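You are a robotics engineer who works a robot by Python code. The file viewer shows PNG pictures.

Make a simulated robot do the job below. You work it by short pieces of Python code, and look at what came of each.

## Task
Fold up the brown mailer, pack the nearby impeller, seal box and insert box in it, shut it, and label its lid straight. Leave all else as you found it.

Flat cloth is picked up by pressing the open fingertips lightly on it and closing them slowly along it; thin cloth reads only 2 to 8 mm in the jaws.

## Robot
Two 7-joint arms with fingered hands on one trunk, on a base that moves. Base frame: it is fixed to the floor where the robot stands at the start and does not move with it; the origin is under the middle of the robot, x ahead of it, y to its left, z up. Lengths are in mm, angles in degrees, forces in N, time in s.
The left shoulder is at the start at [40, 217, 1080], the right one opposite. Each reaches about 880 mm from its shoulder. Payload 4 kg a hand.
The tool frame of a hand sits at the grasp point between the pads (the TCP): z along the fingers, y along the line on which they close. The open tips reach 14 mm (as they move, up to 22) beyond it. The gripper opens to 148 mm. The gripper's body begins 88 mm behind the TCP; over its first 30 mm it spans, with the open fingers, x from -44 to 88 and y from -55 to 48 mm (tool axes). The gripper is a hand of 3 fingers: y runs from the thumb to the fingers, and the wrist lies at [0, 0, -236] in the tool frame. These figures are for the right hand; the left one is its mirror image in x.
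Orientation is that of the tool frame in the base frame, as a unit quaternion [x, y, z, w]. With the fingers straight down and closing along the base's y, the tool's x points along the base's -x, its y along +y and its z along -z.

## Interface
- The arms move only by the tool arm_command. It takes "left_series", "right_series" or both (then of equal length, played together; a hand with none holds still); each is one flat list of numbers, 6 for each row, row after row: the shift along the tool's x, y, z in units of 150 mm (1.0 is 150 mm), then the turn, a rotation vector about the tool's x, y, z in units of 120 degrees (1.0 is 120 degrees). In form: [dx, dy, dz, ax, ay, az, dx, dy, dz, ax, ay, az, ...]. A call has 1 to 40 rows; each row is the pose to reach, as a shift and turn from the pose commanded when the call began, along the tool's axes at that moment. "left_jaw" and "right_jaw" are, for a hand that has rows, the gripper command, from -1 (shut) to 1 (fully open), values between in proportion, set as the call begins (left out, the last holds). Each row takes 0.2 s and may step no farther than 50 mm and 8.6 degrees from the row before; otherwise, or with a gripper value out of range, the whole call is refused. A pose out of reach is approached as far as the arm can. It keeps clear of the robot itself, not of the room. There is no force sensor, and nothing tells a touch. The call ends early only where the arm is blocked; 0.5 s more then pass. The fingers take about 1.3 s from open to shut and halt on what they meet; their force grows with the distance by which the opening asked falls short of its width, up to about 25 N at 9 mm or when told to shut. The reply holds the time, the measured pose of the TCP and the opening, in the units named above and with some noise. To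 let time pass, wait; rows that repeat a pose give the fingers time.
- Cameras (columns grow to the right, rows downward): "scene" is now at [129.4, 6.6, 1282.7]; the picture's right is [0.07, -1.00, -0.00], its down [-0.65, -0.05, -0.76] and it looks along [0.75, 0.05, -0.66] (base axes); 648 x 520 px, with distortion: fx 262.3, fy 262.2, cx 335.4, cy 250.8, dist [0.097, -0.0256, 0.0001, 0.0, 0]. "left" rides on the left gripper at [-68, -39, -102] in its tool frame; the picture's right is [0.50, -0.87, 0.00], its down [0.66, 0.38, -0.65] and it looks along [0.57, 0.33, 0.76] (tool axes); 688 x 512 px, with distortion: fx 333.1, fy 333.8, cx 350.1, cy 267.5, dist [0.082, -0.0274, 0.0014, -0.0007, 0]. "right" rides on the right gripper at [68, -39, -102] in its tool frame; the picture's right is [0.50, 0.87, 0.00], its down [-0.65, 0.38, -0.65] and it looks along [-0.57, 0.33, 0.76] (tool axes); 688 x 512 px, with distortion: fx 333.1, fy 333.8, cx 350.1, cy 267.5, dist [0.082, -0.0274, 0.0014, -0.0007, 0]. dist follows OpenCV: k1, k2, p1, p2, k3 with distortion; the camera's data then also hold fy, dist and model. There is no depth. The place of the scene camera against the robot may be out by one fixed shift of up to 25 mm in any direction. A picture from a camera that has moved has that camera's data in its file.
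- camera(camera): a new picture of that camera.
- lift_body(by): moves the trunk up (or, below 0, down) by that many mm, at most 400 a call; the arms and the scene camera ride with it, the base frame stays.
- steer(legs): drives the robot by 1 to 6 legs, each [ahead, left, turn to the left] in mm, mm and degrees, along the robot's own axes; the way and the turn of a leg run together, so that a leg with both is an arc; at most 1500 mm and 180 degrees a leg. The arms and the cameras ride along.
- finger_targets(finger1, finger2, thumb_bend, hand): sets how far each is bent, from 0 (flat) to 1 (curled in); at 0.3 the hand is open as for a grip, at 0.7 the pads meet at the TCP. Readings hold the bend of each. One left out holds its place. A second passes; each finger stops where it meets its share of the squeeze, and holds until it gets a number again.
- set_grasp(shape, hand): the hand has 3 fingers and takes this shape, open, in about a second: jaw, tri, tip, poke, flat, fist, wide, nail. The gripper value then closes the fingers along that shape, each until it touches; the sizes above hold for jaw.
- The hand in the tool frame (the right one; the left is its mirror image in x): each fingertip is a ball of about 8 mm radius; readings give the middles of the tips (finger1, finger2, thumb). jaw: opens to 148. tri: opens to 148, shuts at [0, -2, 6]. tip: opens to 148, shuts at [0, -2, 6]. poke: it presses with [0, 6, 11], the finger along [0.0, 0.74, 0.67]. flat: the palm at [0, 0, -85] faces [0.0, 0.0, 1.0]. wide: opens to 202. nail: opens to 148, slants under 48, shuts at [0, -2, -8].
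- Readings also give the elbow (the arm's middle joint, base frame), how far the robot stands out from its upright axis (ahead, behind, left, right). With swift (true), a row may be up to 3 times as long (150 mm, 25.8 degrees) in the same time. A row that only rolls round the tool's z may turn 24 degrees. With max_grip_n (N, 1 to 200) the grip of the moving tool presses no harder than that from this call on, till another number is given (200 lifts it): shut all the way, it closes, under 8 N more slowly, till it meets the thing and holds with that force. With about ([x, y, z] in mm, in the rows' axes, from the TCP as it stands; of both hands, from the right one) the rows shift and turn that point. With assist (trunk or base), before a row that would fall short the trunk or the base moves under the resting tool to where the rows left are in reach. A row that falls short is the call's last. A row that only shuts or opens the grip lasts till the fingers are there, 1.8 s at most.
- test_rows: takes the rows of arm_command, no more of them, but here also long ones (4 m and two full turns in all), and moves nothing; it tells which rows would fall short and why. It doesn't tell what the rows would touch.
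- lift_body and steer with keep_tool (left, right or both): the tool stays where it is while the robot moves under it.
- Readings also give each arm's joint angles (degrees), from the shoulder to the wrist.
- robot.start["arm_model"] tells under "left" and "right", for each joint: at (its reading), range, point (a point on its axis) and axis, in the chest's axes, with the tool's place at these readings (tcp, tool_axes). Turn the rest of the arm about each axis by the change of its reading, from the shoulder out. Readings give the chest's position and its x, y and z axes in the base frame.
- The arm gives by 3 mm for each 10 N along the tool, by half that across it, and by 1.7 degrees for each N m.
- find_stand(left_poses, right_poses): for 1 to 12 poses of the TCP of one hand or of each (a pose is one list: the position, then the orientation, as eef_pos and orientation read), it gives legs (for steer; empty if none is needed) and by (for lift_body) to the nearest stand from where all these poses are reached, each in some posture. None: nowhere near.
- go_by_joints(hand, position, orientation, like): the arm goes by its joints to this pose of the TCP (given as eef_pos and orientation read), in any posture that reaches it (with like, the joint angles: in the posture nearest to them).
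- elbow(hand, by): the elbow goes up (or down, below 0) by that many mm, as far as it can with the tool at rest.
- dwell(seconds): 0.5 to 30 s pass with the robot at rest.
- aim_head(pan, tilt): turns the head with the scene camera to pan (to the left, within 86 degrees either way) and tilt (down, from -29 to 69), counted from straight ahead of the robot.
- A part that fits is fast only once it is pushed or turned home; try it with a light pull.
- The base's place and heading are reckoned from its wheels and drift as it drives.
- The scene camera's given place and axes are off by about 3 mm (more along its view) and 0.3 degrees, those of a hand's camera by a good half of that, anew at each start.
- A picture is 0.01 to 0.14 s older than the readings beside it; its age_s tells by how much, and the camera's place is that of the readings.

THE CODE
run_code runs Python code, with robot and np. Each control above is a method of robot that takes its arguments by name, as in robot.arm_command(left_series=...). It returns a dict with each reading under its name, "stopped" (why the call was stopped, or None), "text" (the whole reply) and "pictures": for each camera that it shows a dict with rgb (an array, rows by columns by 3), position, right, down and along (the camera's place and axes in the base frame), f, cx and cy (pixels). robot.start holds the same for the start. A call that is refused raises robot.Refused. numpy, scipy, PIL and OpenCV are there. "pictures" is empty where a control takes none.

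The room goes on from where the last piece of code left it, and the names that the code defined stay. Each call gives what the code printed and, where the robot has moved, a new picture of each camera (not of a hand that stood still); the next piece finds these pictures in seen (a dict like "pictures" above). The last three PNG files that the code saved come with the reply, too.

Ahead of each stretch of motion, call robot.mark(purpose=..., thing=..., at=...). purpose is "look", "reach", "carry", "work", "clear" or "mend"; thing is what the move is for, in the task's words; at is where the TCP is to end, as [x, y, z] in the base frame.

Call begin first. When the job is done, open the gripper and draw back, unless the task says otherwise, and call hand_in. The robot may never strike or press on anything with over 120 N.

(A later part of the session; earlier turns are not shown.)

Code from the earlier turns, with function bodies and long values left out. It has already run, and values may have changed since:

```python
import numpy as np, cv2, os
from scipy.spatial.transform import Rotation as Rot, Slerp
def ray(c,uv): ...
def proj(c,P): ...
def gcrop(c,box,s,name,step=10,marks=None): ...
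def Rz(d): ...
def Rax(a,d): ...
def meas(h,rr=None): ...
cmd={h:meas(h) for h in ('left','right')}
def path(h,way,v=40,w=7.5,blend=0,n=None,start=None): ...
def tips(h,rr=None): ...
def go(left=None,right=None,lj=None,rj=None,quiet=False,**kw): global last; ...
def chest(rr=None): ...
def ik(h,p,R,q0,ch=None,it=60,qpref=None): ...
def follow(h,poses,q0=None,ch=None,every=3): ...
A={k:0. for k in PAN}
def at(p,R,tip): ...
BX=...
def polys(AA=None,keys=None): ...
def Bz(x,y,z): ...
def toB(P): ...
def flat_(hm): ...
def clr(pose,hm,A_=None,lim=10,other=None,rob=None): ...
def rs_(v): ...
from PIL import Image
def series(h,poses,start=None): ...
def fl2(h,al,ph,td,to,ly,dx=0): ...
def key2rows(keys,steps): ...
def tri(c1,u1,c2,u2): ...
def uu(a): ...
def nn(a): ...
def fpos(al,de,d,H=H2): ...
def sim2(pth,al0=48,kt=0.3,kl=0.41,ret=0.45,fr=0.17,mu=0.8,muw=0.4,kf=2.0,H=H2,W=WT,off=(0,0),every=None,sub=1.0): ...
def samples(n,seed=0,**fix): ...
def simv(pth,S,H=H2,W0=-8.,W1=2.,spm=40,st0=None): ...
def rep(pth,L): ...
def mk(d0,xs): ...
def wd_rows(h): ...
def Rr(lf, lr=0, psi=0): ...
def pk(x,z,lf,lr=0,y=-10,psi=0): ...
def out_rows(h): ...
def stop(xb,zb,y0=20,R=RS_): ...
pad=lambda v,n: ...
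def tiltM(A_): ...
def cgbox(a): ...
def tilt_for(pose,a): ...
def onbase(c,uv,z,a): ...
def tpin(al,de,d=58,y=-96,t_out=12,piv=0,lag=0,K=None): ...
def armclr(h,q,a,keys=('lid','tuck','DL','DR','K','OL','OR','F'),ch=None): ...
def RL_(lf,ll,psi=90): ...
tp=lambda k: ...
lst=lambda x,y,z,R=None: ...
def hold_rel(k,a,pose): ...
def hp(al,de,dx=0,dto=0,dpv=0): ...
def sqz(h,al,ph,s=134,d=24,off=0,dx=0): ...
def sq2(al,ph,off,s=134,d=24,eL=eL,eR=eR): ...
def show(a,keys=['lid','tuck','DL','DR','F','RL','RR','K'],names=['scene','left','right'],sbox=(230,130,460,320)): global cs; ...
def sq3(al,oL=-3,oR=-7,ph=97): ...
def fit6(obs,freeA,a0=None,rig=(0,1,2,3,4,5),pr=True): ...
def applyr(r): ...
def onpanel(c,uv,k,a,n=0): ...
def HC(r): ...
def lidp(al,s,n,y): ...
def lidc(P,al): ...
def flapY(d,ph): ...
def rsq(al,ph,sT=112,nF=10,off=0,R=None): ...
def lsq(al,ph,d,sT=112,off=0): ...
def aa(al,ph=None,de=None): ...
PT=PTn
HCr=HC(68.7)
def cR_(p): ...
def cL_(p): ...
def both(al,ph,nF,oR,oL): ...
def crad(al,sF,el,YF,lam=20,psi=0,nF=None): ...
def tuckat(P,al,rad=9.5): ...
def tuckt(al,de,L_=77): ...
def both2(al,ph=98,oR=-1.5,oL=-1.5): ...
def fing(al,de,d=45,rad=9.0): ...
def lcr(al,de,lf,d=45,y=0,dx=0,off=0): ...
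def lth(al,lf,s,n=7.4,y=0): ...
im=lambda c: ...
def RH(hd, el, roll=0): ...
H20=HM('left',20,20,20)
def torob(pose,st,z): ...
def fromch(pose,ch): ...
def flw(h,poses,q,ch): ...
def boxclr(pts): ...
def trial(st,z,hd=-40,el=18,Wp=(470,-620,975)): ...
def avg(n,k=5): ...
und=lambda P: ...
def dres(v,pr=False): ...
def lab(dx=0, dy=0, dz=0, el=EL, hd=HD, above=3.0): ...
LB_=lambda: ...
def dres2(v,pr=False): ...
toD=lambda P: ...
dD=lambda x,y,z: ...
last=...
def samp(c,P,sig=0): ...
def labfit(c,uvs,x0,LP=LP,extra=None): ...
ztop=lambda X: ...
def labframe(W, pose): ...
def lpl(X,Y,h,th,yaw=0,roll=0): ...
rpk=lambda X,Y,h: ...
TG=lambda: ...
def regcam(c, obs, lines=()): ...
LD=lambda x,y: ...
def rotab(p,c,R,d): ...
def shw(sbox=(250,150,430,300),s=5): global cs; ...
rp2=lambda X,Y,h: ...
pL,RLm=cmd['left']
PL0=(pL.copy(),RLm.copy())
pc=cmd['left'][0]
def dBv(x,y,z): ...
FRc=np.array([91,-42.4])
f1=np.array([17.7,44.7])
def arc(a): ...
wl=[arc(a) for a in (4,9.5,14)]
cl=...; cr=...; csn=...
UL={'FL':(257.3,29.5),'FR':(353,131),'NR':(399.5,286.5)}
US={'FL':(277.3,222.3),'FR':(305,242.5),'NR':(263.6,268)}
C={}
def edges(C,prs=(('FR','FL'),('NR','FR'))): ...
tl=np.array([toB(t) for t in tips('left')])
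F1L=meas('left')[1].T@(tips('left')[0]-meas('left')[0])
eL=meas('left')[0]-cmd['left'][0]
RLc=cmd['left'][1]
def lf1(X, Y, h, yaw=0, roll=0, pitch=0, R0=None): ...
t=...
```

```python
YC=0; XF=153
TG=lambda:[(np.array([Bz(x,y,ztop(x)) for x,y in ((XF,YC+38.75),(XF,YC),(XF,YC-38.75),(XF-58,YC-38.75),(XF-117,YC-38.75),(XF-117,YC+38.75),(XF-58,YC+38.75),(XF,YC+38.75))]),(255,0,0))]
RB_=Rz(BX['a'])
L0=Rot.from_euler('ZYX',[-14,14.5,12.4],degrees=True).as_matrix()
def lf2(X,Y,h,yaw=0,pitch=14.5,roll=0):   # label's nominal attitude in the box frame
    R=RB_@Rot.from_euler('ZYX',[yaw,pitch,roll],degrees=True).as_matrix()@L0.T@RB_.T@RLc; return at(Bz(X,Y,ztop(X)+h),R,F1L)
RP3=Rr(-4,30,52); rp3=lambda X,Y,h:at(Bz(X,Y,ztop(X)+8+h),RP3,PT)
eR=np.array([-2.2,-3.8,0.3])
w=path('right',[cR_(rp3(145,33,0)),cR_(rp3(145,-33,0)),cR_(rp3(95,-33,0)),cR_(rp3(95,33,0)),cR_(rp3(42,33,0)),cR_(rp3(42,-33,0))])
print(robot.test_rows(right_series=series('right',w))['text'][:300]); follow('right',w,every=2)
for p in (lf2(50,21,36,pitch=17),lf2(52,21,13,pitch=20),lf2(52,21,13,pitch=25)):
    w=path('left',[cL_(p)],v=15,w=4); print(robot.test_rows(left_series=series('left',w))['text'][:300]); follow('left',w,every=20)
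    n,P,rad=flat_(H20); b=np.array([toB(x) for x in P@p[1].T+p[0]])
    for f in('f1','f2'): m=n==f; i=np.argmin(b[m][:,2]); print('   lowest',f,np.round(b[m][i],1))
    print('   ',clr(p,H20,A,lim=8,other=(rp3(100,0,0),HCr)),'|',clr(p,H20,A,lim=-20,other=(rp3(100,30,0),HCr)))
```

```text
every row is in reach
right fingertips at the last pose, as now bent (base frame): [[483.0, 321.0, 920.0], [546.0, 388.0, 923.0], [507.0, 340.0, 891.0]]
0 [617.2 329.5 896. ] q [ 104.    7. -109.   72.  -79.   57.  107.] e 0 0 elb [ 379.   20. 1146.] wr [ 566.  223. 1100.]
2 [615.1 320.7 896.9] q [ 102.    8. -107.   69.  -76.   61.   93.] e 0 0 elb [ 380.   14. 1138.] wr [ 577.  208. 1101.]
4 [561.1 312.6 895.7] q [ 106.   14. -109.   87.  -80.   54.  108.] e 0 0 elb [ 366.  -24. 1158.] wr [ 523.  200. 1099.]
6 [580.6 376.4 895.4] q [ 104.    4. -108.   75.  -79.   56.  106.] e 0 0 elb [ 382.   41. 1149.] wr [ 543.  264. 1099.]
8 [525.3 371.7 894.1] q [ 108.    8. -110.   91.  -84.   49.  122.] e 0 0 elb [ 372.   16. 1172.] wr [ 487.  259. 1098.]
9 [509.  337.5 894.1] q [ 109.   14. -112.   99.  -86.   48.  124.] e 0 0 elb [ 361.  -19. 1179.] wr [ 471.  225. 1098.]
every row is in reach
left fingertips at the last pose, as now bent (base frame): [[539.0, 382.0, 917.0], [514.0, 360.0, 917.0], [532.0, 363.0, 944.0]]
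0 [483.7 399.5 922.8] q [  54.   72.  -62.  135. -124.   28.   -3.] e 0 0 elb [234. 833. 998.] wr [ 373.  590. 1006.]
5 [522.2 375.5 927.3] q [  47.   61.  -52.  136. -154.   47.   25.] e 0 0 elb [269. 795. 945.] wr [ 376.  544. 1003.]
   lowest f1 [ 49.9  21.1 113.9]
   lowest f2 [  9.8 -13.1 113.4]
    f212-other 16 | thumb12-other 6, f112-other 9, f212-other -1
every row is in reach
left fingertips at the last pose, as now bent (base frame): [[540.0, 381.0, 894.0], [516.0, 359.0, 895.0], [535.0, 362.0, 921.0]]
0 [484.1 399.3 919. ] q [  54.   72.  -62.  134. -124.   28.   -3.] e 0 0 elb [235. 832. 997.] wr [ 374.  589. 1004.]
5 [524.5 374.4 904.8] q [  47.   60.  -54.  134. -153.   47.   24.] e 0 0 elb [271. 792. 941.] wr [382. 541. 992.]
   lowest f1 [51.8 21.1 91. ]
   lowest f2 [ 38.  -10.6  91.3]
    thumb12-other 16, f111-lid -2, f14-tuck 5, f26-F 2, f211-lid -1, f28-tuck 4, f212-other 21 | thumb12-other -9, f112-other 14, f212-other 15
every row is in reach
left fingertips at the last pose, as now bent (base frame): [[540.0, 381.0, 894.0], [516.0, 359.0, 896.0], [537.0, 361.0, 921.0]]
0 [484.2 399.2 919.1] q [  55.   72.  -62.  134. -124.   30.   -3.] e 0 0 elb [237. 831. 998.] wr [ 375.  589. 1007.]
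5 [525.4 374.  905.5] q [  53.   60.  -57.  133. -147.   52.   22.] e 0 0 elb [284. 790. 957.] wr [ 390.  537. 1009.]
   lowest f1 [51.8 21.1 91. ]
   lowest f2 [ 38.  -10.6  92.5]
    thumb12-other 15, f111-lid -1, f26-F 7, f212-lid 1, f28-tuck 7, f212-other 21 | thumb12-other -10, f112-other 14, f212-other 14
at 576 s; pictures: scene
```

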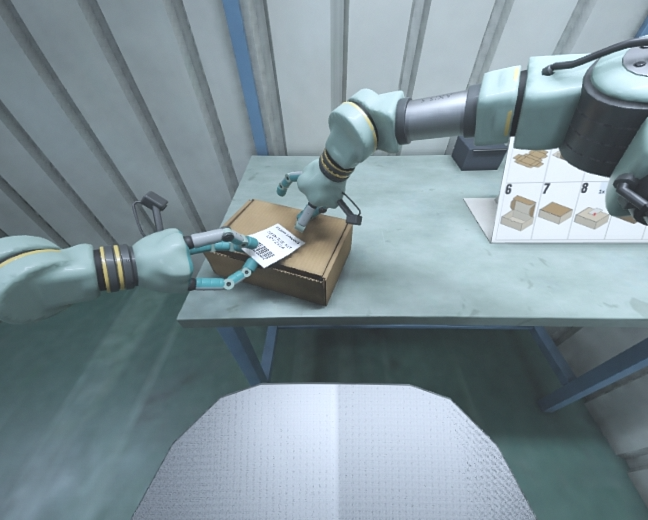

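```python
p1=cL_(lf2(50,21,36,pitch=17)); p0=cmd['left']
mid=(p0[0]+(p1[0]-p0[0])*0.15+[0,0,5],p0[1]@Rot.from_rotvec(Rot.from_matrix(p0[1].T@p1[1]).as_rotvec()*0.25).as_matrix())
wl=path('left',[mid,p1],v=11,w=3,blend=4)
pr=cmd['right']
wr=path('right',[(pr[0]+[0,0,22],pr[1]),cR_(rp3(145,0,30))],v=14,w=5,blend=8)
print(len(wl),len(wr))
robot.mark(purpose='mend',thing='label',at=[float(v) for v in wl[-1][0]])
go(left=wl,right=wr)
def look3(lbox=(170,0,470,330),sbox=(225,180,345,275),rbox=(300,40,688,330)):
    global cl,csn,cr
    cl=avg('left',4); csn=avg('scene',5); cr=avg('right',3)
    gcrop(cl,lbox,3,'left.png',step=10,marks=TG()); gcrop(csn,sbox,9,'scene.png',step=5,marks=TG()); gcrop(cr,rbox,3,'right.png',step=10,marks=TG())
    print('L tips',np.round([toB(t) for t in tips('left')],1).tolist(),'R tips',np.round([toB(t) for t in tips('right')],1).tolist())
look3()
```

```text
8 5
left pos [525.2 373.3 929.1] err [ 3.  -2.2  1.8] rot err 0.4 w 22.3 q [  49.1   61.1  -53.3  136.5 -154.3   46.7   27.1] elb [273.2 796.1 951.2]
    tips [[540.1, 382.6, 918.4], [515.0, 360.6, 918.3], [532.3, 364.4, 945.1]] bend [0.64, 0.64, 0.64]
right pos [614.8 320.  925.6] err [-1.3 -2.9 -1.3] rot err 0.2 w 27.7 q [ 105.6    8.7 -106.1   69.6  -75.8   64.4   93.5] elb [ 375.7   11.4 1155. ]
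    tips [[590.8, 305.9, 951.2], [654.0, 373.4, 954.6], [615.1, 324.1, 920.3]] bend [0.78, 0.36, 0.92]
clock 578.1 stopped None chest [18.1, 297.7, 1065.2]
L tips [[51.3, 22.1, 115.4], [38.2, -8.6, 115.3], [52.1, 2.3, 142.1]] R tips [[130.1, -25.3, 148.2], [158.0, 62.9, 151.6], [144.3, 1.6, 117.3]]
at 578 s; pictures: scene, right, left, left.png, scene.png, right.png
```

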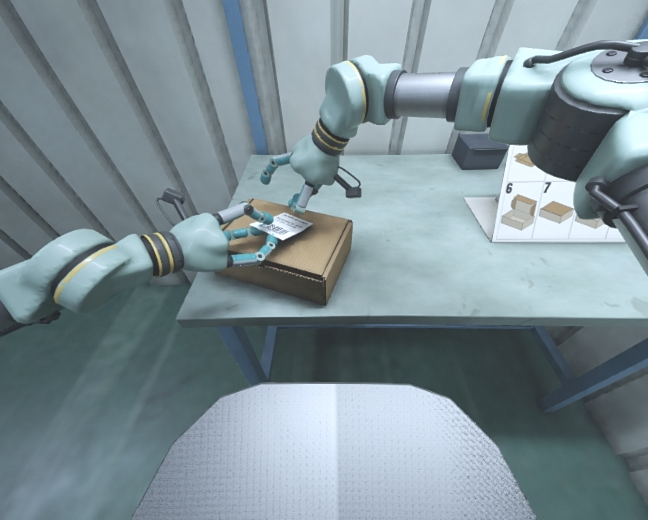

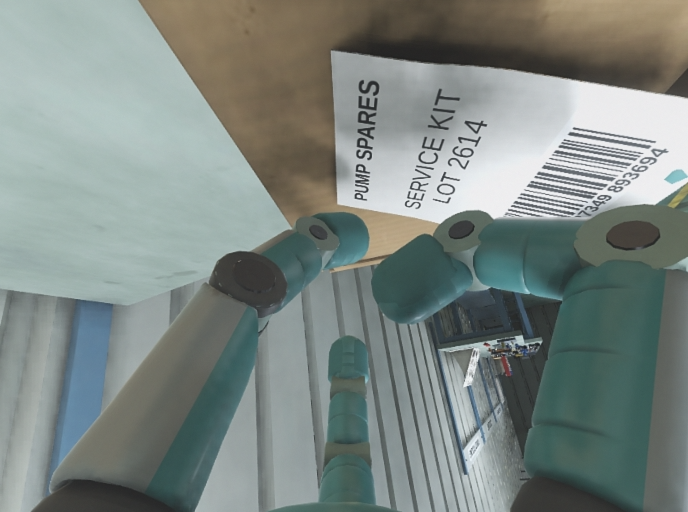

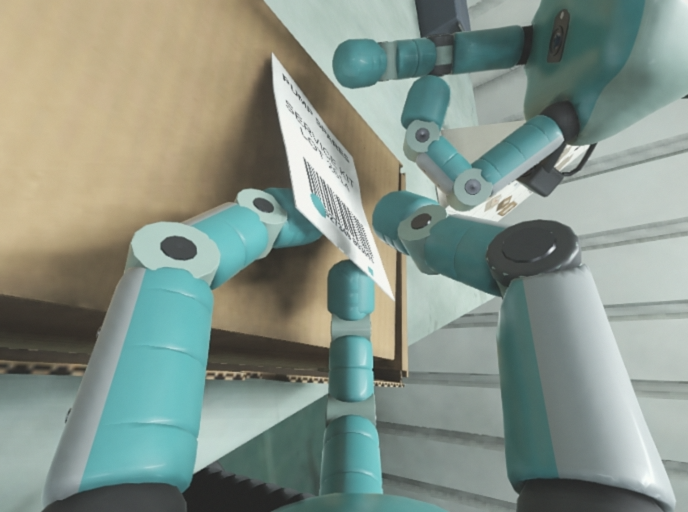

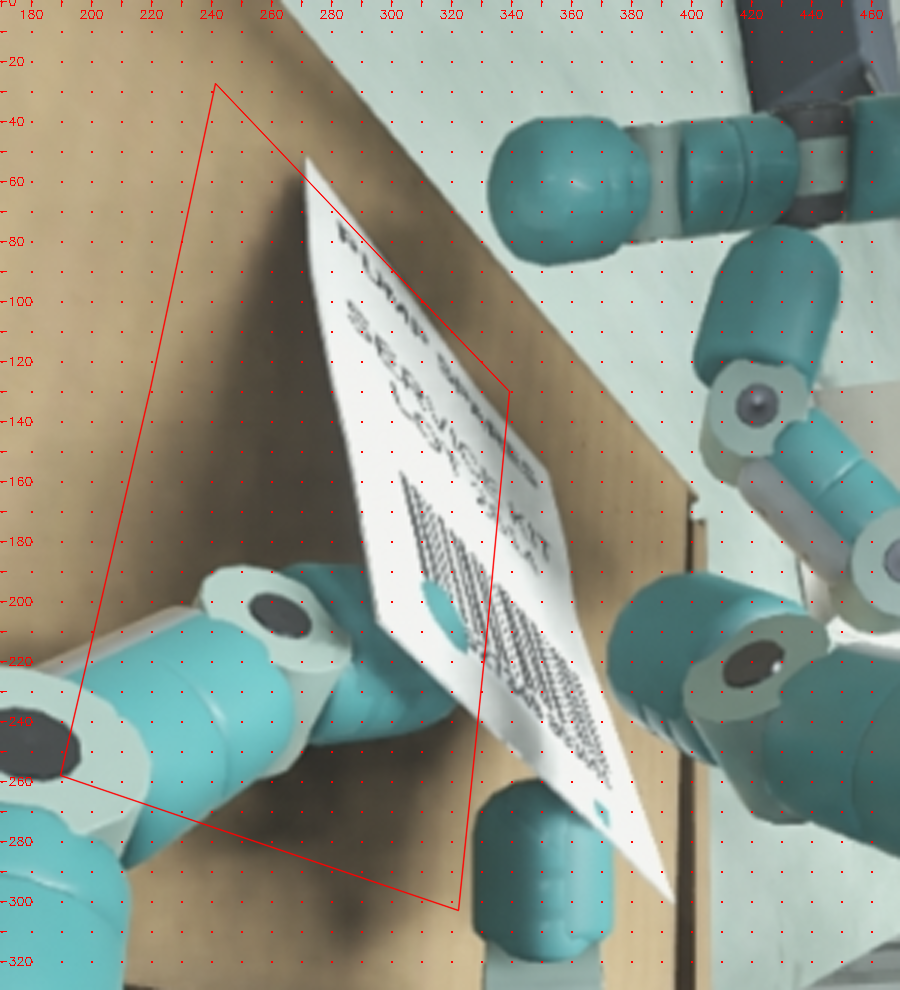

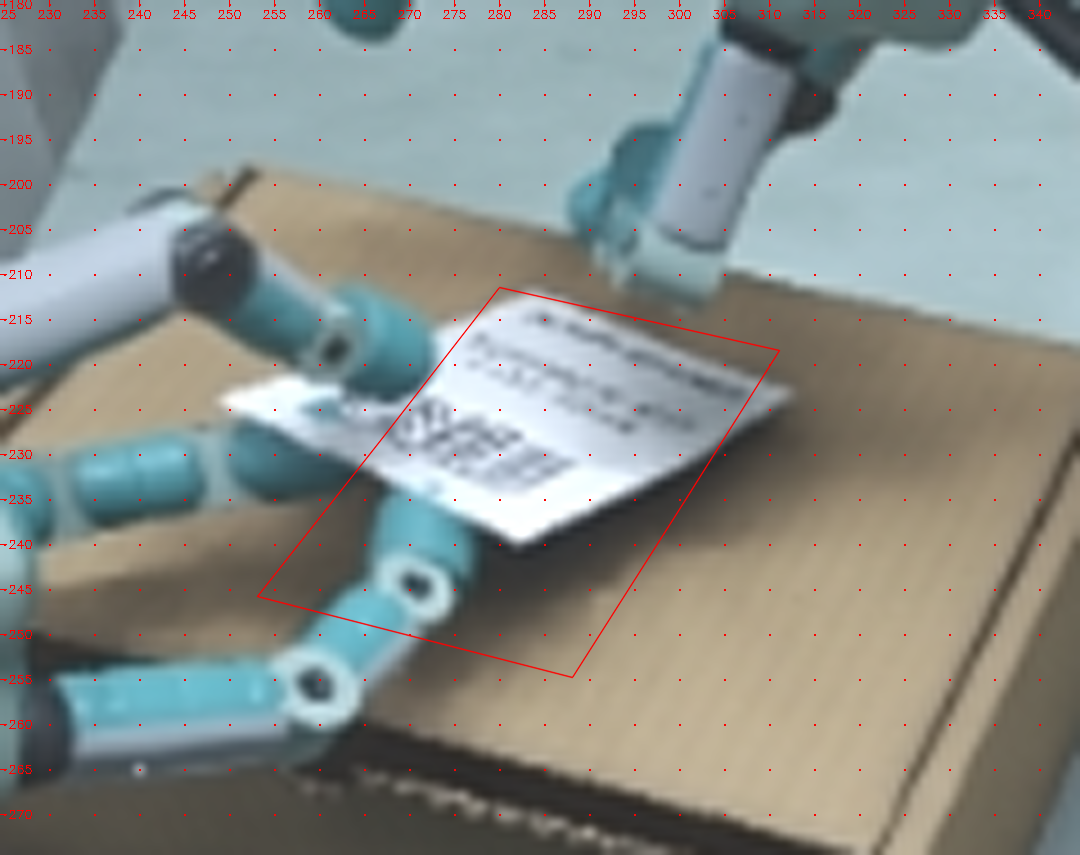

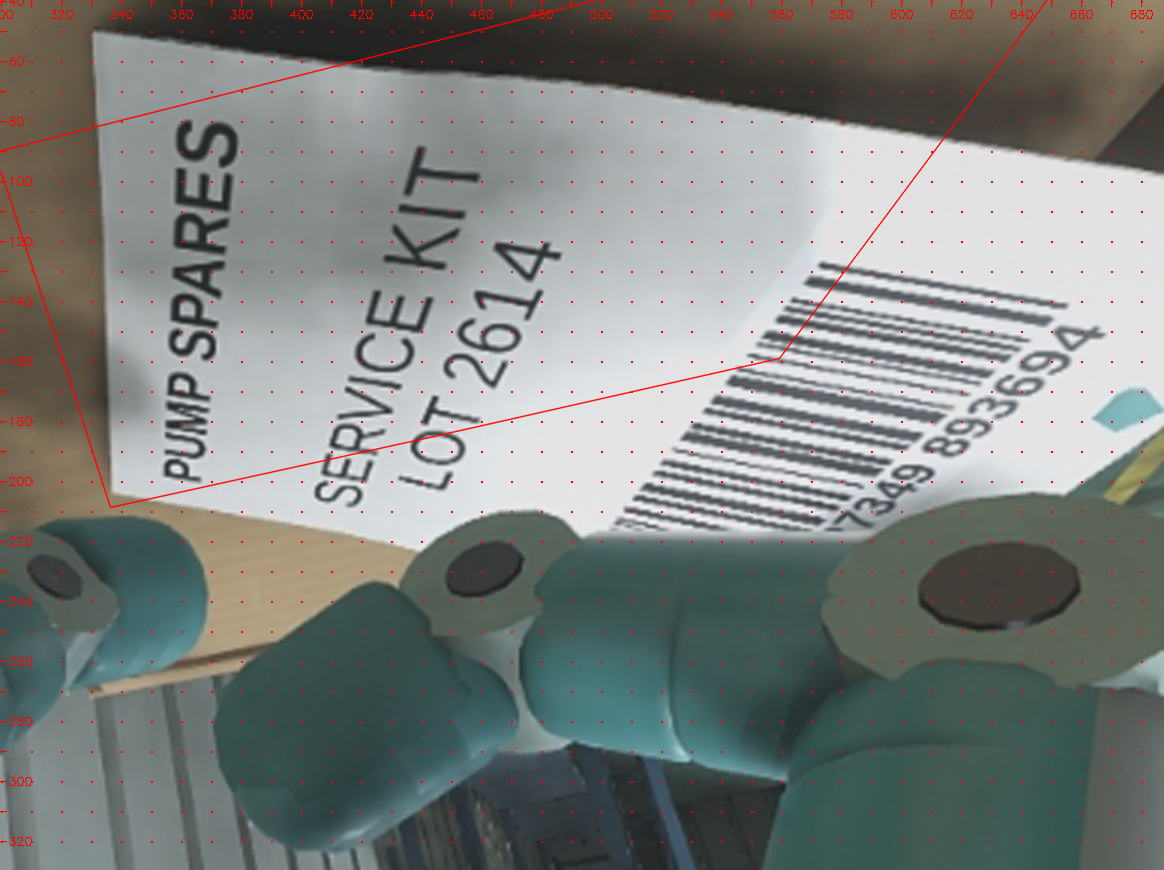

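```python
def corners(UL={},US={},UR={}):
    C={}
    for k in('FL','FR','NL','NR'):
        ob=[(c,U[k]) for c,U in((cl,UL),(csn,US),(cr,UR)) if k in U]
        if len(ob)<2: continue
        rs=[ray(c,uv) for c,uv in ob]
        M=sum(np.eye(3)-np.outer(d,d)/(d@d) for o,d in rs); b=sum((np.eye(3)-np.outer(d,d)/(d@d))@o for o,d in rs); P=np.linalg.solve(M,b)
        C[k]=toB(P); print(k,np.round(C[k],1),'over lid %.1f'%(C[k][2]-ztop(C[k][0])),'res',[round(float(np.linalg.norm(np.cross(P-o,d))/np.linalg.norm(d)),1) for o,d in rs])
    edges(C,[(a,b) for a,b in(('FR','FL'),('NR','NL'),('NR','FR'),('NL','FL')) if a in C and b in C]); return C
C=corners({'FL':(271.2,51),'FR':(352,156),'NL':(295,207),'NR':(394.7,302)},{'FL':(283.3,211.3),'FR':(313.2,222.9),'NL':(248.5,223.9),'NR':(282.3,240)},{'FL':(336.3,203.2),'FR':(330.2,49.7)})
def lidc():
    pts={'backR':LD(0,-118) if False else None}
gcrop(csn,(195,180,375,315),6,'scene.png',step=10,marks=polys(A,['lid','F','RL','RR']))
gcrop(cl,(0,0,688,512),1.5,'left.png',step=0,marks=polys(A,['lid','F','RL','RR']))
gcrop(cr,(0,0,688,512),1.5,'right.png',step=0,marks=polys(A,['lid','F','RL','RR']))
```

```text
FL [150.3  25.9  86.5] over lid 5.3 res [1.4, 2.0, 1.5]
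FR [139.6 -50.5  82.9] over lid 2.0 res [0.9, 1.3, 0.8]
NL [ 42.2  38.7 130.8] over lid 52.6 res [0.5, 0.5]
NR [ 30.5 -36.6 123.6] over lid 45.7 res [1.2, 1.2]
FR FL len 77.2 az 82.0 el 2.7
NR NL len 76.6 az 81.2 el 5.4
NR FR len 117.3 az -7.2 el -20.3
NL FL len 117.5 az -6.8 el -22.1
at 578 s; pictures: scene.png, left.png, right.png
```

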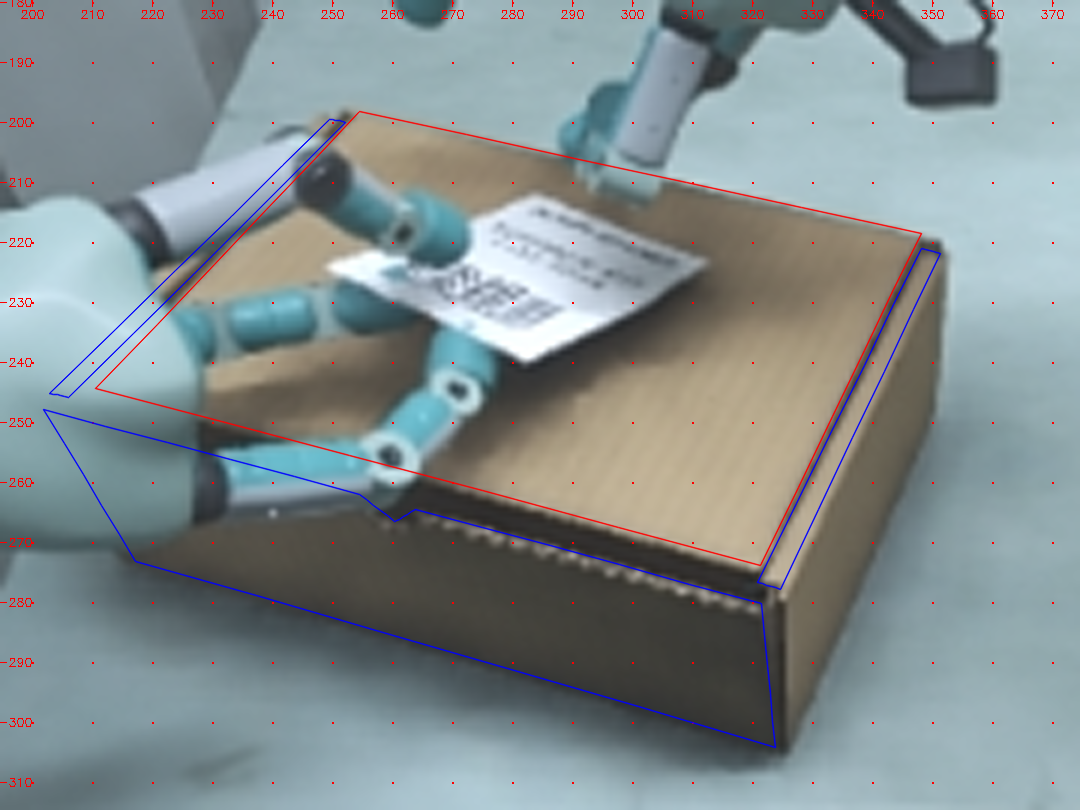

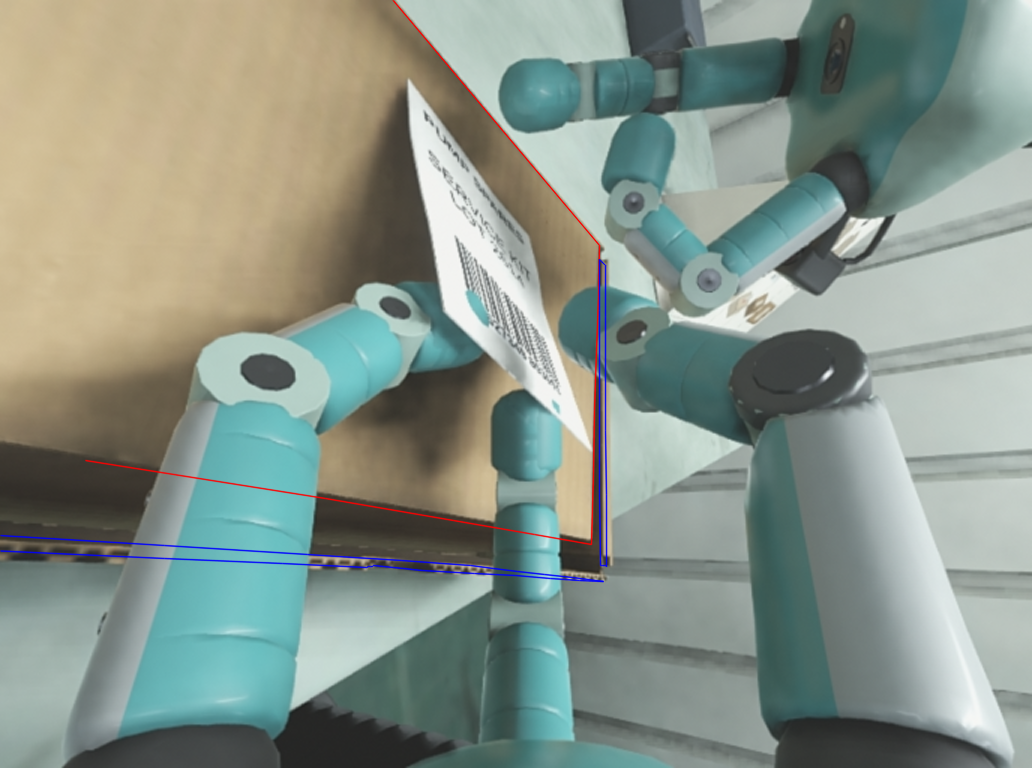

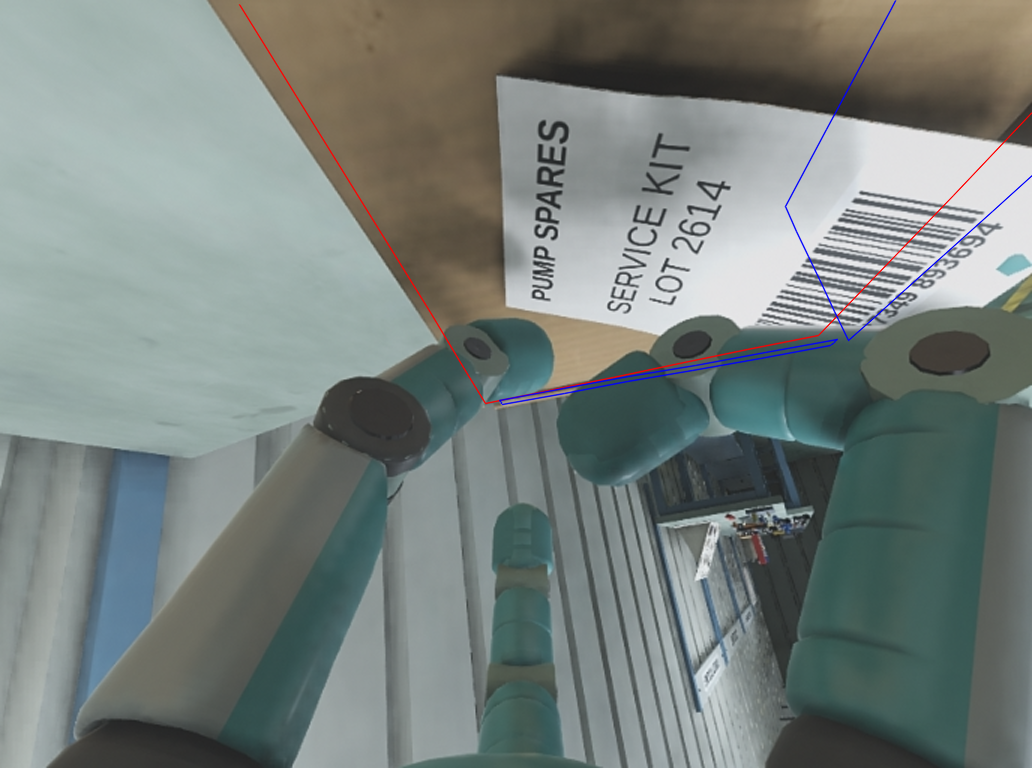

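```python
eL=meas('left')[0]-cmd['left'][0]
def rotabout(pose,P,yaw=0,pitch=0,roll=0,sh=(0,0,0)):
    # pitch/roll about finger1's ball, then yaw about the vertical through box point P, then shift (box frame); pose is a commanded pose
    p,R=pose; f=p+eL+R@F1L
    Rp=RB_@Rax([1,0,0],roll)@Rax([0,1,0],pitch)@RB_.T
    c=Bz(P[0],P[1],80); f2=c+Rz(yaw)@(f-c)+dBv(*sh); R2=Rz(yaw)@Rp@R
    return (f2-R2@F1L-eL,R2)
for yaw,pitch in((7.5,0),(7.5,5),(7.5,9)):
    p=rotabout(cmd['left'],(142,-32),yaw,pitch); w=path('left',[p],v=6,w=2.5)
    print(yaw,pitch,len(w),robot.test_rows(left_series=series('left',w))['text'][:300]); follow('left',w,every=20)
    p=rotabout(cmd['left'],(142,-32),yaw,pitch,sh=(0,0,-22)); w=path('left',[p],v=6,w=2.5)
    print('  low',robot.test_rows(left_series=series('left',w))['text'][:300]); follow('left',w[-1:])
```

```text
7.5 0 3 left hand would fall short: row 3 (row 3: joint 5 at its end (1 is at the shoulder); short by 3.0 mm and 2.0 degrees; another posture of the arm reaches the last pose; with assist the robot looks for a place from which the rows are in reach)
left fingertips at the last pose, as now bent (base frame)
0 [518.9 372.1 927.3] q [  48.   60.  -53.  139. -161.   52.   30.] e 0 0 elb [276. 791. 941.] wr [ 365.  534. 1003.]
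2 [512.5 365.3 927.3] q [  21.   32.  -12.  143. -163.   88.  -10.] e 19 3 elb [240. 682. 786.] wr [343. 527. 994.]
  low left hand would fall short: row 5 (row 5: joint 5 at its end (1 is at the shoulder); short by 5.0 mm and 1.0 degrees; another posture of the arm reaches the last pose; with assist the robot looks for a place from which the rows are in reach)
left fingertips at the last pose, as now bent (base frame)
0 [512.5 365.3 905.3] q [  12.   35.   -9.  142. -154.   79.   -9.] e 48 8 elb [192. 704. 777.] wr [333. 548. 961.]
7.5 5 4 every row is in reach
left fingertips at the last pose, as now bent (base frame): [[528.0, 373.0, 917.0], [506.0, 349.0, 918.0], [525.0, 354.0, 944.0]]
0 [520.  372.9 927.5] q [  49.   60.  -53.  138. -157.   52.   29.] e 0 0 elb [278. 792. 946.] wr [ 370.  536. 1008.]
3 [513.4 365.  928. ] q [  42.   55.  -42.  142. -161.   71.   25.] e 21 3 elb [278. 775. 911.] wr [ 352.  526. 1015.]
  low every row is in reach
left fingertips at the last pose, as now bent (base frame): [[528.0, 373.0, 895.0], [506.0, 349.0, 896.0], [525.0, 353.0, 922.0]]
0 [513.4 365.  906. ] q [  35.   50.  -32.  138. -154.   69.   11.] e 12 4 elb [269. 758. 876.] wr [ 370.  531. 1003.]
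7.5 9 5 every row is in reach
left fingertips at the last pose, as now bent (base frame): [[528.0, 374.0, 917.0], [506.0, 349.0, 919.0], [527.0, 353.0, 944.0]]
0 [520.6 373.4 927.5] q [  50.   60.  -54.  137. -156.   52.   28.] e 0 0 elb [279. 793. 949.] wr [ 372.  537. 1010.]
4 [514.2 364.7 928.6] q [  57.   55.  -56.  141. -161.   72.   31.] e 0 0 elb [310. 770. 954.] wr [ 361.  508. 1036.]
  low every row is in reach
left fingertips at the last pose, as now bent (base frame): [[528.0, 373.0, 895.0], [506.0, 349.0, 897.0], [527.0, 353.0, 922.0]]
0 [514.2 364.7 906.6] q [  44.   51.  -44.  140. -163.   76.   21.] e 0 0 elb [295. 755. 902.] wr [ 361.  508. 1014.]
at 578 s; pictures: scene
```

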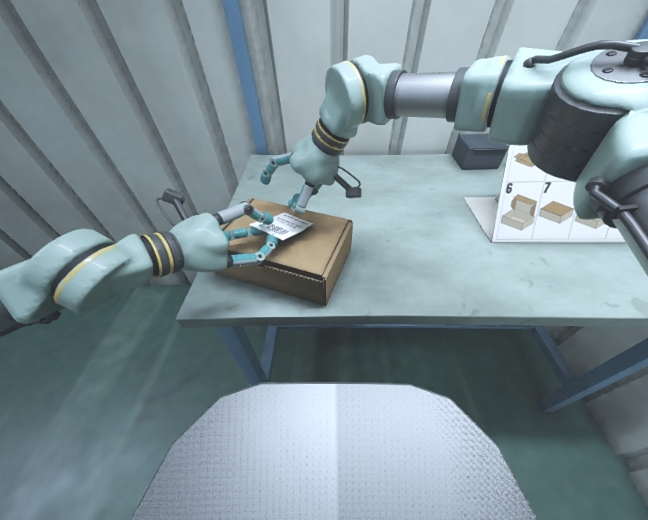

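```python
ch0=chest(); print(ch0)
pA=rotabout(cmd['left'],(142,-32),7.5,4); pB=rotabout(cmd['left'],(142,-32),7.5,4,sh=(0,0,-22)); pC=(pB[0]+dBv(-45,12,3),pB[1])
def tryst(turn,dz,back=0):
    ql=np.array(last['left_joint angles'],float); qr=np.array(last['right_joint angles'],float)
    for f in np.linspace(0,1,6)[1:]:
        ch=(ch0[0]+[0,0,dz*f]-ch0[1][:,0]*back*f,Rz(turn*f)@ch0[1])
        ql,e,a,_=ik('left',*cmd['left'],ql,ch); qr,e2,a2,_=ik('right',*cmd['right'],qr,ch)
    print('turn',turn,'dz',dz,'back',back,'L',np.round(ql),'R',np.round(qr))
    for nm,p0_,p1_ in(('A',cmd['left'],pA),('B',pA,pB),('C',pB,pC)):
        for p in path('left',[p1_],v=6,w=2,start=p0_): ql,e,a,_=ik('left',*p,ql,ch)
        print('    ',nm,np.round(ql),round(e))
    for X,Y in((140,22),(140,-45),(95,-45),(35,-45),(35,22)):
        qr,e,a,_=ik('right',*rp3(X,Y,0),qr,ch); print('     R',X,Y,np.round(qr),round(e))
tryst(12,0); tryst(0,110); tryst(12,0,30); tryst(0,0,50)
```

```text
(array([  18.1,  297.7, 1065.2]), array([[ 1. ,  0.1,  0. ],
       [-0.1,  1. ,  0. ],
       [-0. , -0. ,  1. ]]))
turn 12 dz 0 back 0 L [  58.   46.  -62.  127. -146.   46.   17.] R [ 109.   25. -110.   83.  -79.   60.  104.]
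     A [  59.   41.  -62.  133. -162.   65.   26.] 0
     B [  52.   39.  -56.  132. -163.   66.   19.] 0
     C [  49.   47.  -54.  139. -161.   65.   21.] 0
     R 140 22 [ 106.   22. -111.   82.  -81.   56.  106.] 0
     R 140 -45 [ 108.   33. -113.   94.  -83.   55.  109.] 0
     R 95 -45 [ 111.   32. -115.  103.  -88.   51.  122.] 0
     R 35 -45 [ 114.   30. -116.  114.  -97.   47.  140.] 0
     R 35 22 [ 111.   20. -114.  102.  -93.   48.  137.] 0
turn 0 dz 110 back 0 L [  28.   56.  -48.  128. -162.   35.   22.] R [  95.    8. -109.   68.  -79.   54.   95.]
     A [  10.   36.  -20.  134. -163.   65.   -6.] 12
     B [   5.   19.   -7.  131. -163.   76.  -30.] 1
     C [  -1.   26.   -5.  138. -160.   73.  -25.] 0
     R 140 22 [  92.    4. -110.   64.  -80.   53.   95.] 0
     R 140 -45 [  94.   15. -112.   79.  -82.   49.  100.] 0
     R 95 -45 [  97.   15. -115.   90.  -88.   43.  115.] 0
     R 35 -45 [ 100.   13. -119.  102. -101.   37.  138.] 0
     R 35 22 [  98.    4. -116.   89.  -94.   40.  131.] 0
turn 12 dz 0 back 30 L [  61.   44.  -63.  121. -142.   43.   13.] R [ 107.   23. -109.   74.  -77.   63.   96.]
     A [  61.   40.  -62.  126. -158.   61.   24.] 0
     B [  58.   40.  -63.  126. -160.   59.   24.] 0
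     C [  56.   47.  -61.  133. -159.   58.   25.] 0
     R 140 22 [ 104.   20. -110.   73.  -78.   60.   98.] 0
     R 140 -45 [ 106.   31. -111.   86.  -80.   58.  101.] 0
     R 95 -45 [ 109.   31. -113.   96.  -84.   53.  113.] 0
     R 35 -45 [ 112.   30. -115.  108.  -92.   48.  131.] 0
     R 35 22 [ 109.   20. -113.   96.  -88.   50.  128.] 0
turn 0 dz 0 back 50 L [  54.   57.  -56.  126. -146.   42.   21.] R [ 102.    1. -105.   46.  -73.   74.   76.]
     A [  55.   53.  -56.  132. -161.   62.   29.] 0
     B [  47.   51.  -50.  131. -163.   62.   24.] 0
     C [  43.   58.  -47.  138. -162.   60.   27.] 0
     R 140 22 [  99.   -2. -106.   43.  -73.   72.   76.] 0
     R 140 -45 [ 101.   11. -107.   63.  -75.   66.   83.] 0
     R 95 -45 [ 104.   14. -108.   77.  -78.   59.   96.] 0
     R 35 -45 [ 107.   15. -110.   91.  -82.   52.  113.] 0
     R 35 22 [ 105.    4. -108.   77.  -80.   55.  109.] 0
at 578 s; pictures: none, as the robot has not moved
```

```python
def scan(p,ch=None,q0=None):
    q=np.array(last['left_joint angles'],float) if q0 is None else q0
    for t in (50,60,70,80,90,100,110):
        qp=q.copy(); qp[0]=t
        for _ in range(3):
            qp=q.copy(); qp[0]=t; q,e,a,pts=ik('left',*p,q,ch,qpref=qp)
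        print('   ',np.round(q),round(e),round(a,1),'elb',np.round(pts[3]))
for nm,p in(('now',cmd['left']),('A',pA),('B',pB),('C',pC)): print(nm); scan(p)
```

```text
now
    [  49.   61.  -54.  136. -154.   46.   28.] 0 0.0 elb [273. 798. 951.]
    [  55.   63.  -62.  136. -157.   44.   34.] 0 0.0 elb [276. 802. 969.]
    [  64.   65.  -73.  136. -162.   40.   42.] 0 0.0 elb [280. 806. 993.]
    [  65.   65.  -74.  136. -163.   40.   43.] 0 0.0 elb [281. 806. 997.]
    [  65.   65.  -75.  136. -163.   40.   43.] 0 0.0 elb [281. 807. 997.]
    [  66.   65.  -75.  136. -163.   40.   43.] 0 0.0 elb [281. 807. 997.]
    [  66.   65.  -75.  136. -163.   40.   43.] 0 0.0 elb [281. 807. 998.]
A
    [  25.   48.  -19.  141. -154.   78.    8.] 49 7.3 elb [238. 756. 847.]
    [  25.   48.  -19.  141. -154.   78.    8.] 49 7.3 elb [238. 756. 847.]
    [  25.   48.  -19.  141. -154.   78.    8.] 49 7.3 elb [238. 756. 847.]
    [  25.   48.  -19.  141. -154.   78.    8.] 49 7.3 elb [238. 756. 847.]
    [  25.   48.  -19.  141. -154.   78.    8.] 49 7.3 elb [238. 756. 847.]
    [  25.   48.  -19.  141. -154.   78.    8.] 49 7.3 elb [238. 756. 847.]
    [  25.   48.  -19.  141. -154.   78.    8.] 49 7.3 elb [238. 756. 847.]
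B
    [  16.   42.  -12.  142. -154.   80.   -1.] 56 8.4 elb [208. 734. 807.]
    [  16.   42.  -12.  142. -154.   80.   -1.] 56 8.4 elb [208. 734. 807.]
    [  16.   42.  -12.  142. -154.   80.   -1.] 56 8.4 elb [208. 734. 807.]
    [  16.   42.  -12.  142. -154.   80.   -1.] 56 8.4 elb [208. 734. 807.]
    [  16.   42.  -12.  142. -154.   80.   -1.] 56 8.4 elb [208. 734. 807.]
    [  16.   42.  -12.  142. -154.   80.   -1.] 56 8.4 elb [208. 734. 807.]
    [  16.   42.  -12.  142. -154.   80.   -1.] 56 8.4 elb [208. 734. 807.]
C
    [  47.   66.  -55.  136. -154.   44.   32.] 40 4.9 elb [251. 814. 959.]
    [  47.   66.  -55.  136. -154.   44.   32.] 40 4.9 elb [251. 814. 959.]
    [  47.   66.  -55.  136. -154.   44.   32.] 40 4.9 elb [251. 814. 959.]
    [  47.   66.  -55.  136. -154.   44.   32.] 40 4.9 elb [251. 814. 959.]
    [  47.   66.  -55.  136. -154.   44.   32.] 40 4.9 elb [251. 814. 959.]
    [  47.   66.  -55.  136. -154.   44.   32.] 40 4.9 elb [251. 814. 959.]
    [  47.   66.  -55.  136. -154.   44.   32.] 40 4.9 elb [251. 814. 959.]
at 578 s; pictures: none, as the robot has not moved
```

```python
pA=rotabout(cmd['left'],(142,-32),7.5,8); pB=rotabout(cmd['left'],(142,-32),7.5,9,sh=(-1,0,-22))
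pm=(pB[0]+eL,pB[1]); n,P,rad=flat_(H20); b=np.array([toB(x) for x in P@pm[1].T+pm[0]])
for f in('f1','f2'): m=n==f; i=np.argmin(b[m][:,2]); print('   lowest',f,np.round(b[m][i],1), ztop(b[m][i][0]))
wl=path('left',[pA,pB],v=7,w=3,blend=3)
t=robot.test_rows(left_series=series('left',wl)); print(len(wl),t['text'][:300])
if 'every row' in t['text']:
    robot.mark(purpose='carry',thing='label',at=[float(v) for v in wl[-1][0]])
    go(left=wl); look3()
```

```text
lowest f1 [43.7 10.  92.9] 78.23010396006336
   lowest f2 [ 34.2 -23.3  94.7] 77.96417120176233
7 every row is in reach
left fingertips at the last pose, as now bent (base frame): [[527.0, 374.0, 895.0], [505.0, 349.0, 897.0], [526.0, 353.0, 922.0]]
left pos [516.6 361.4 906.4] err [ 3.3 -3.8 -0.2] rot err 0.3 w 22.0 q [  52.7   54.8  -55.9  140.7 -164.6   70.    31.2] elb [303.3 767.3 939.9]
    tips [[528.5, 372.3, 895.1], [506.7, 348.0, 896.3], [527.0, 352.7, 920.6]] bend [0.64, 0.64, 0.64]
clock 579.9 stopped None chest [18.1, 297.6, 1065.2]
L tips [[45.3, 7.8, 92.1], [36.1, -23.5, 93.3], [52.4, -10.5, 117.6]] R tips [[130.1, -25.2, 148.3], [157.9, 63.1, 151.5], [144.2, 1.7, 117.3]]
at 580 s; pictures: scene, left, left.png, scene.png, right.png
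```

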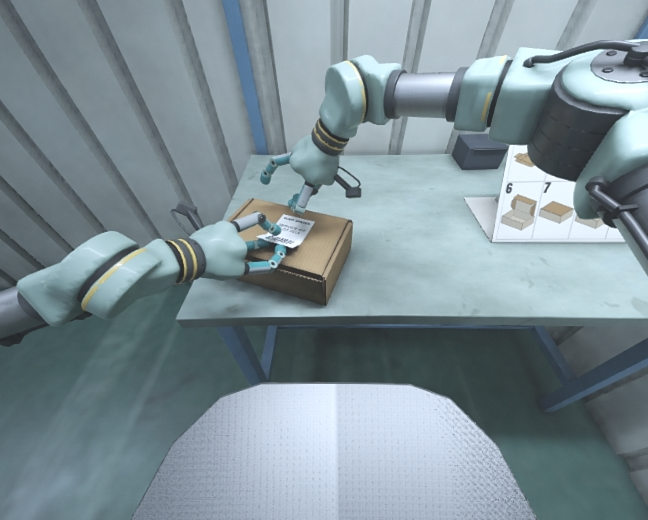

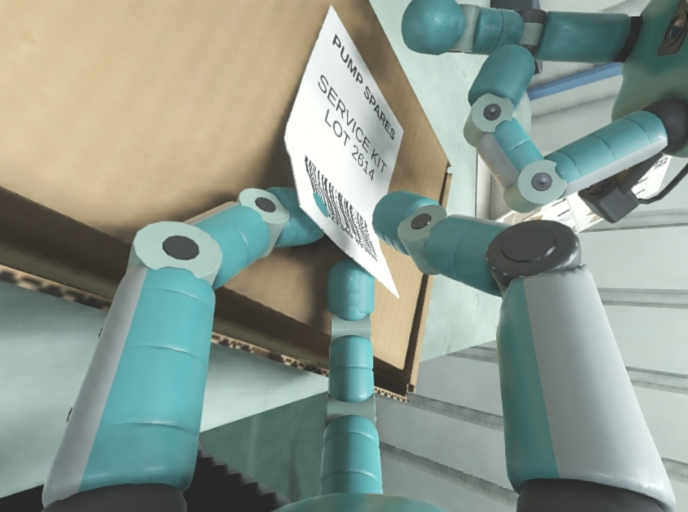

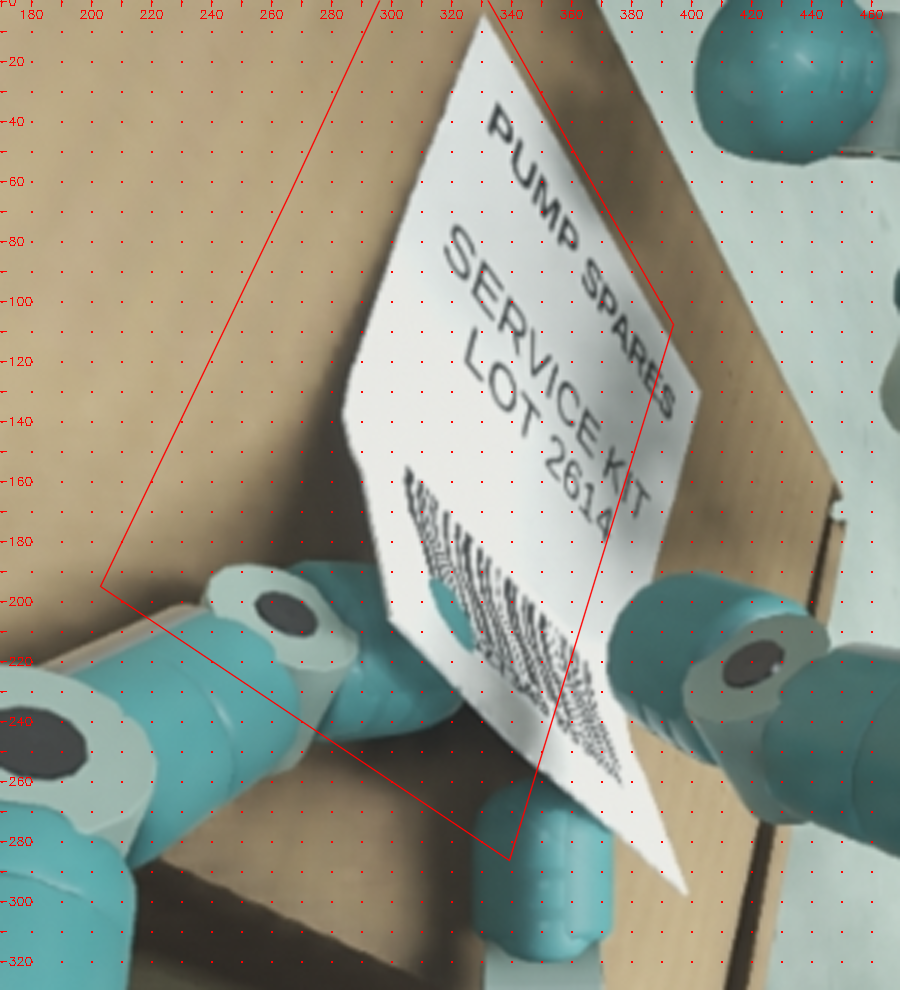

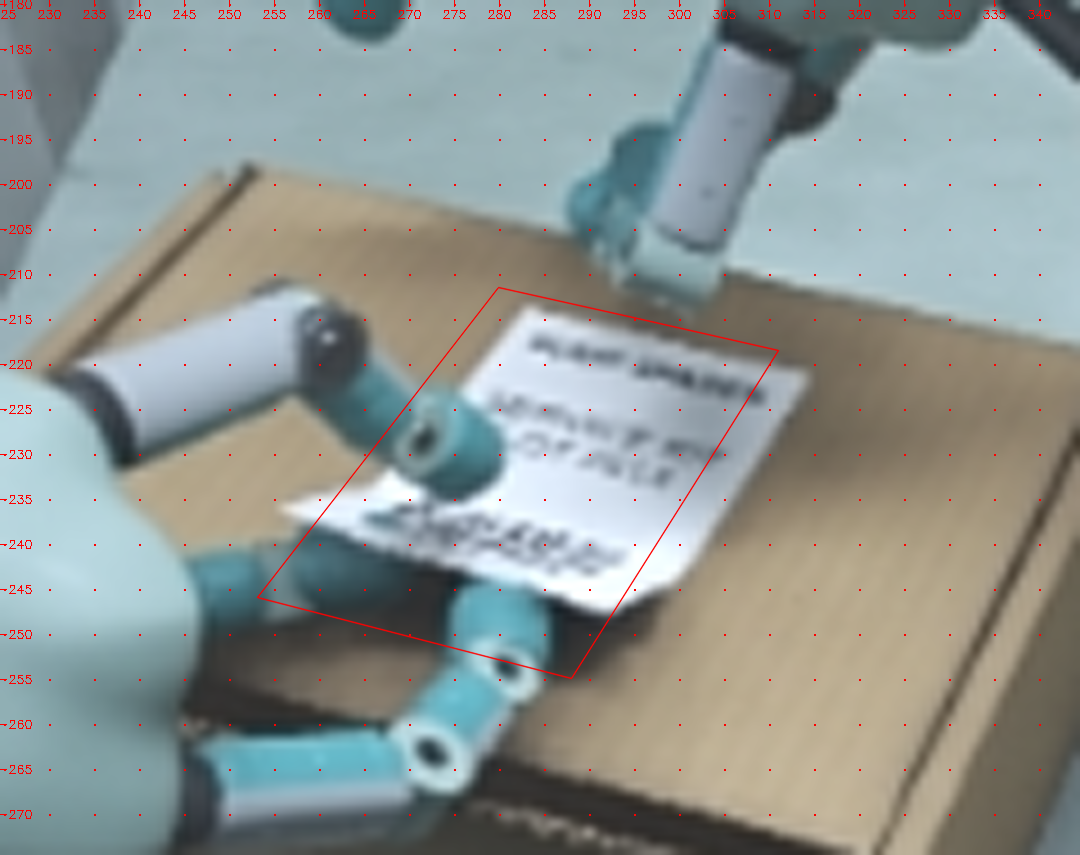

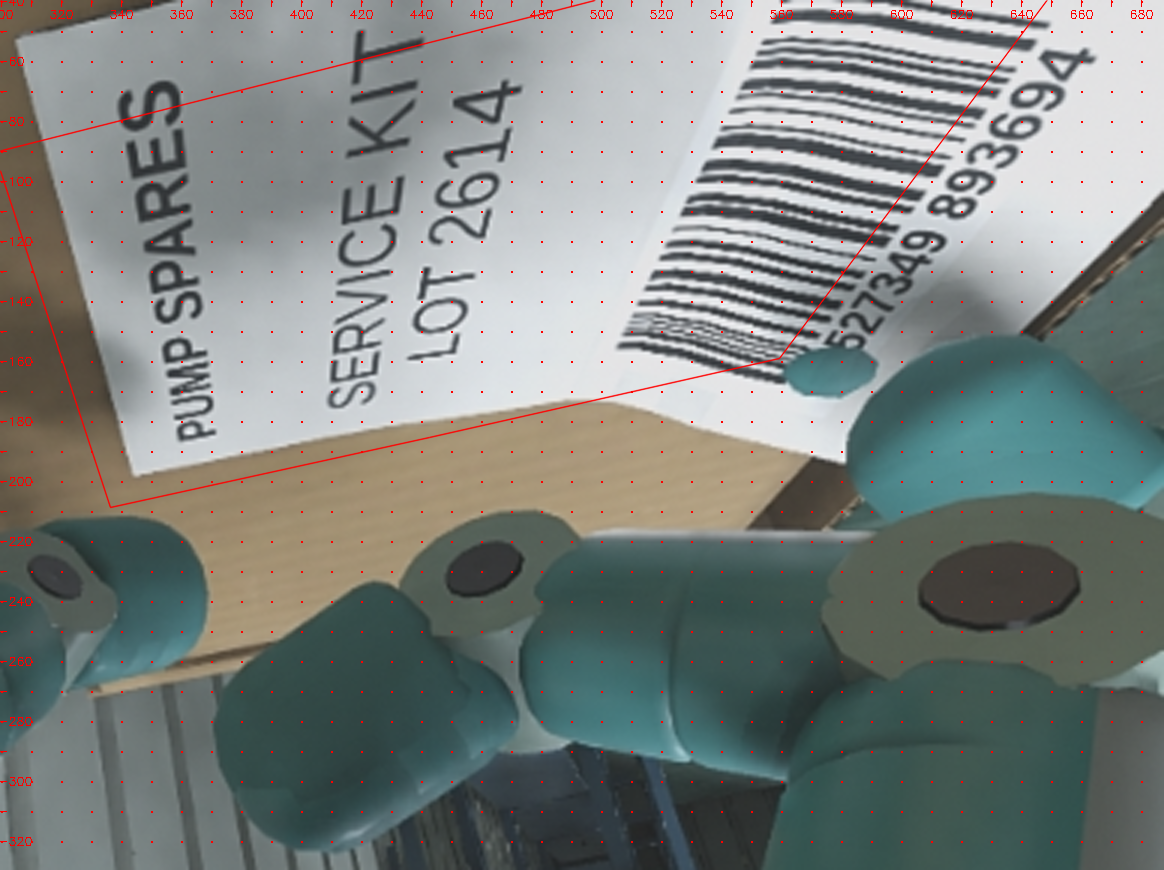

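```python
C=corners({'FL':(330.5,3.5),'FR':(403.3,129.5),'NL':(298.5,206),'NR':(399,298.5)},{'FL':(283,213.2),'FR':(314.7,221),'NL':(255.3,236),'NR':(292.3,248)},{'FL':(343.5,198),'FR':(304.3,52.3)})
def rect(c,x0=0,x1=190,y0=-130,y1=130,s=4,dz=0):
    xs=np.arange(x1,x0,-1/s); ys=np.arange(y1,y0,-1/s); XX,YY=np.meshgrid(xs,ys,indexing='ij')
    o=Bz(0,0,0); P=o+np.stack([XX,YY,ztop(XX)+dz],-1).reshape(-1,3)@RB_.T
    uv=np.asarray(proj(c,P),np.float32).reshape(XX.shape+(2,)); uv=np.nan_to_num(uv,nan=-10)
    im=cv2.remap(c['rgb'],uv[...,0],uv[...,1],cv2.INTER_CUBIC)
    for X in range(int(np.ceil(x0/10))*10,int(x1),10):
        for Y in range(int(np.ceil(y0/10))*10,int(y1),10):
            r,cc=int((x1-X)*s),int((y1-Y)*s); im[max(r-1,0):r+1,max(cc-1,0):cc+1]=(255,0,0)
        cv2.putText(im,str(X),(2,int((x1-X)*s)+4),0,0.35,(255,0,0),1)
    for Y in range(int(np.ceil(y0/20))*20,int(y1),20): cv2.putText(im,str(Y),(int((y1-Y)*s)-10,12),0,0.35,(255,0,0),1)
    return im
Image.fromarray(rect(csn,dz=-1)).save('scene.png'); Image.fromarray(rect(cl,dz=0)).save('left.png'); Image.fromarray(rect(cr,dz=2)).save('right.png')
```

```text
FL [146.9  26.4  83.5] over lid 2.4 res [0.8, 1.0, 0.7]
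FR [147.1 -50.9  82.4] over lid 1.3 res [0.7, 1.0, 0.6]
NL [ 35.9  25.7 109.2] over lid 31.2 res [0.4, 0.4]
NR [ 35.1 -52.1 103.9] over lid 25.9 res [1.3, 1.3]
FR FL len 77.3 az 90.2 el 0.8
NR NL len 78.0 az 89.4 el 3.9
NR FR len 114.1 az 0.6 el -10.9
NL FL len 114.0 az 0.3 el -13.0
at 580 s; pictures: scene.png, left.png, right.png
```

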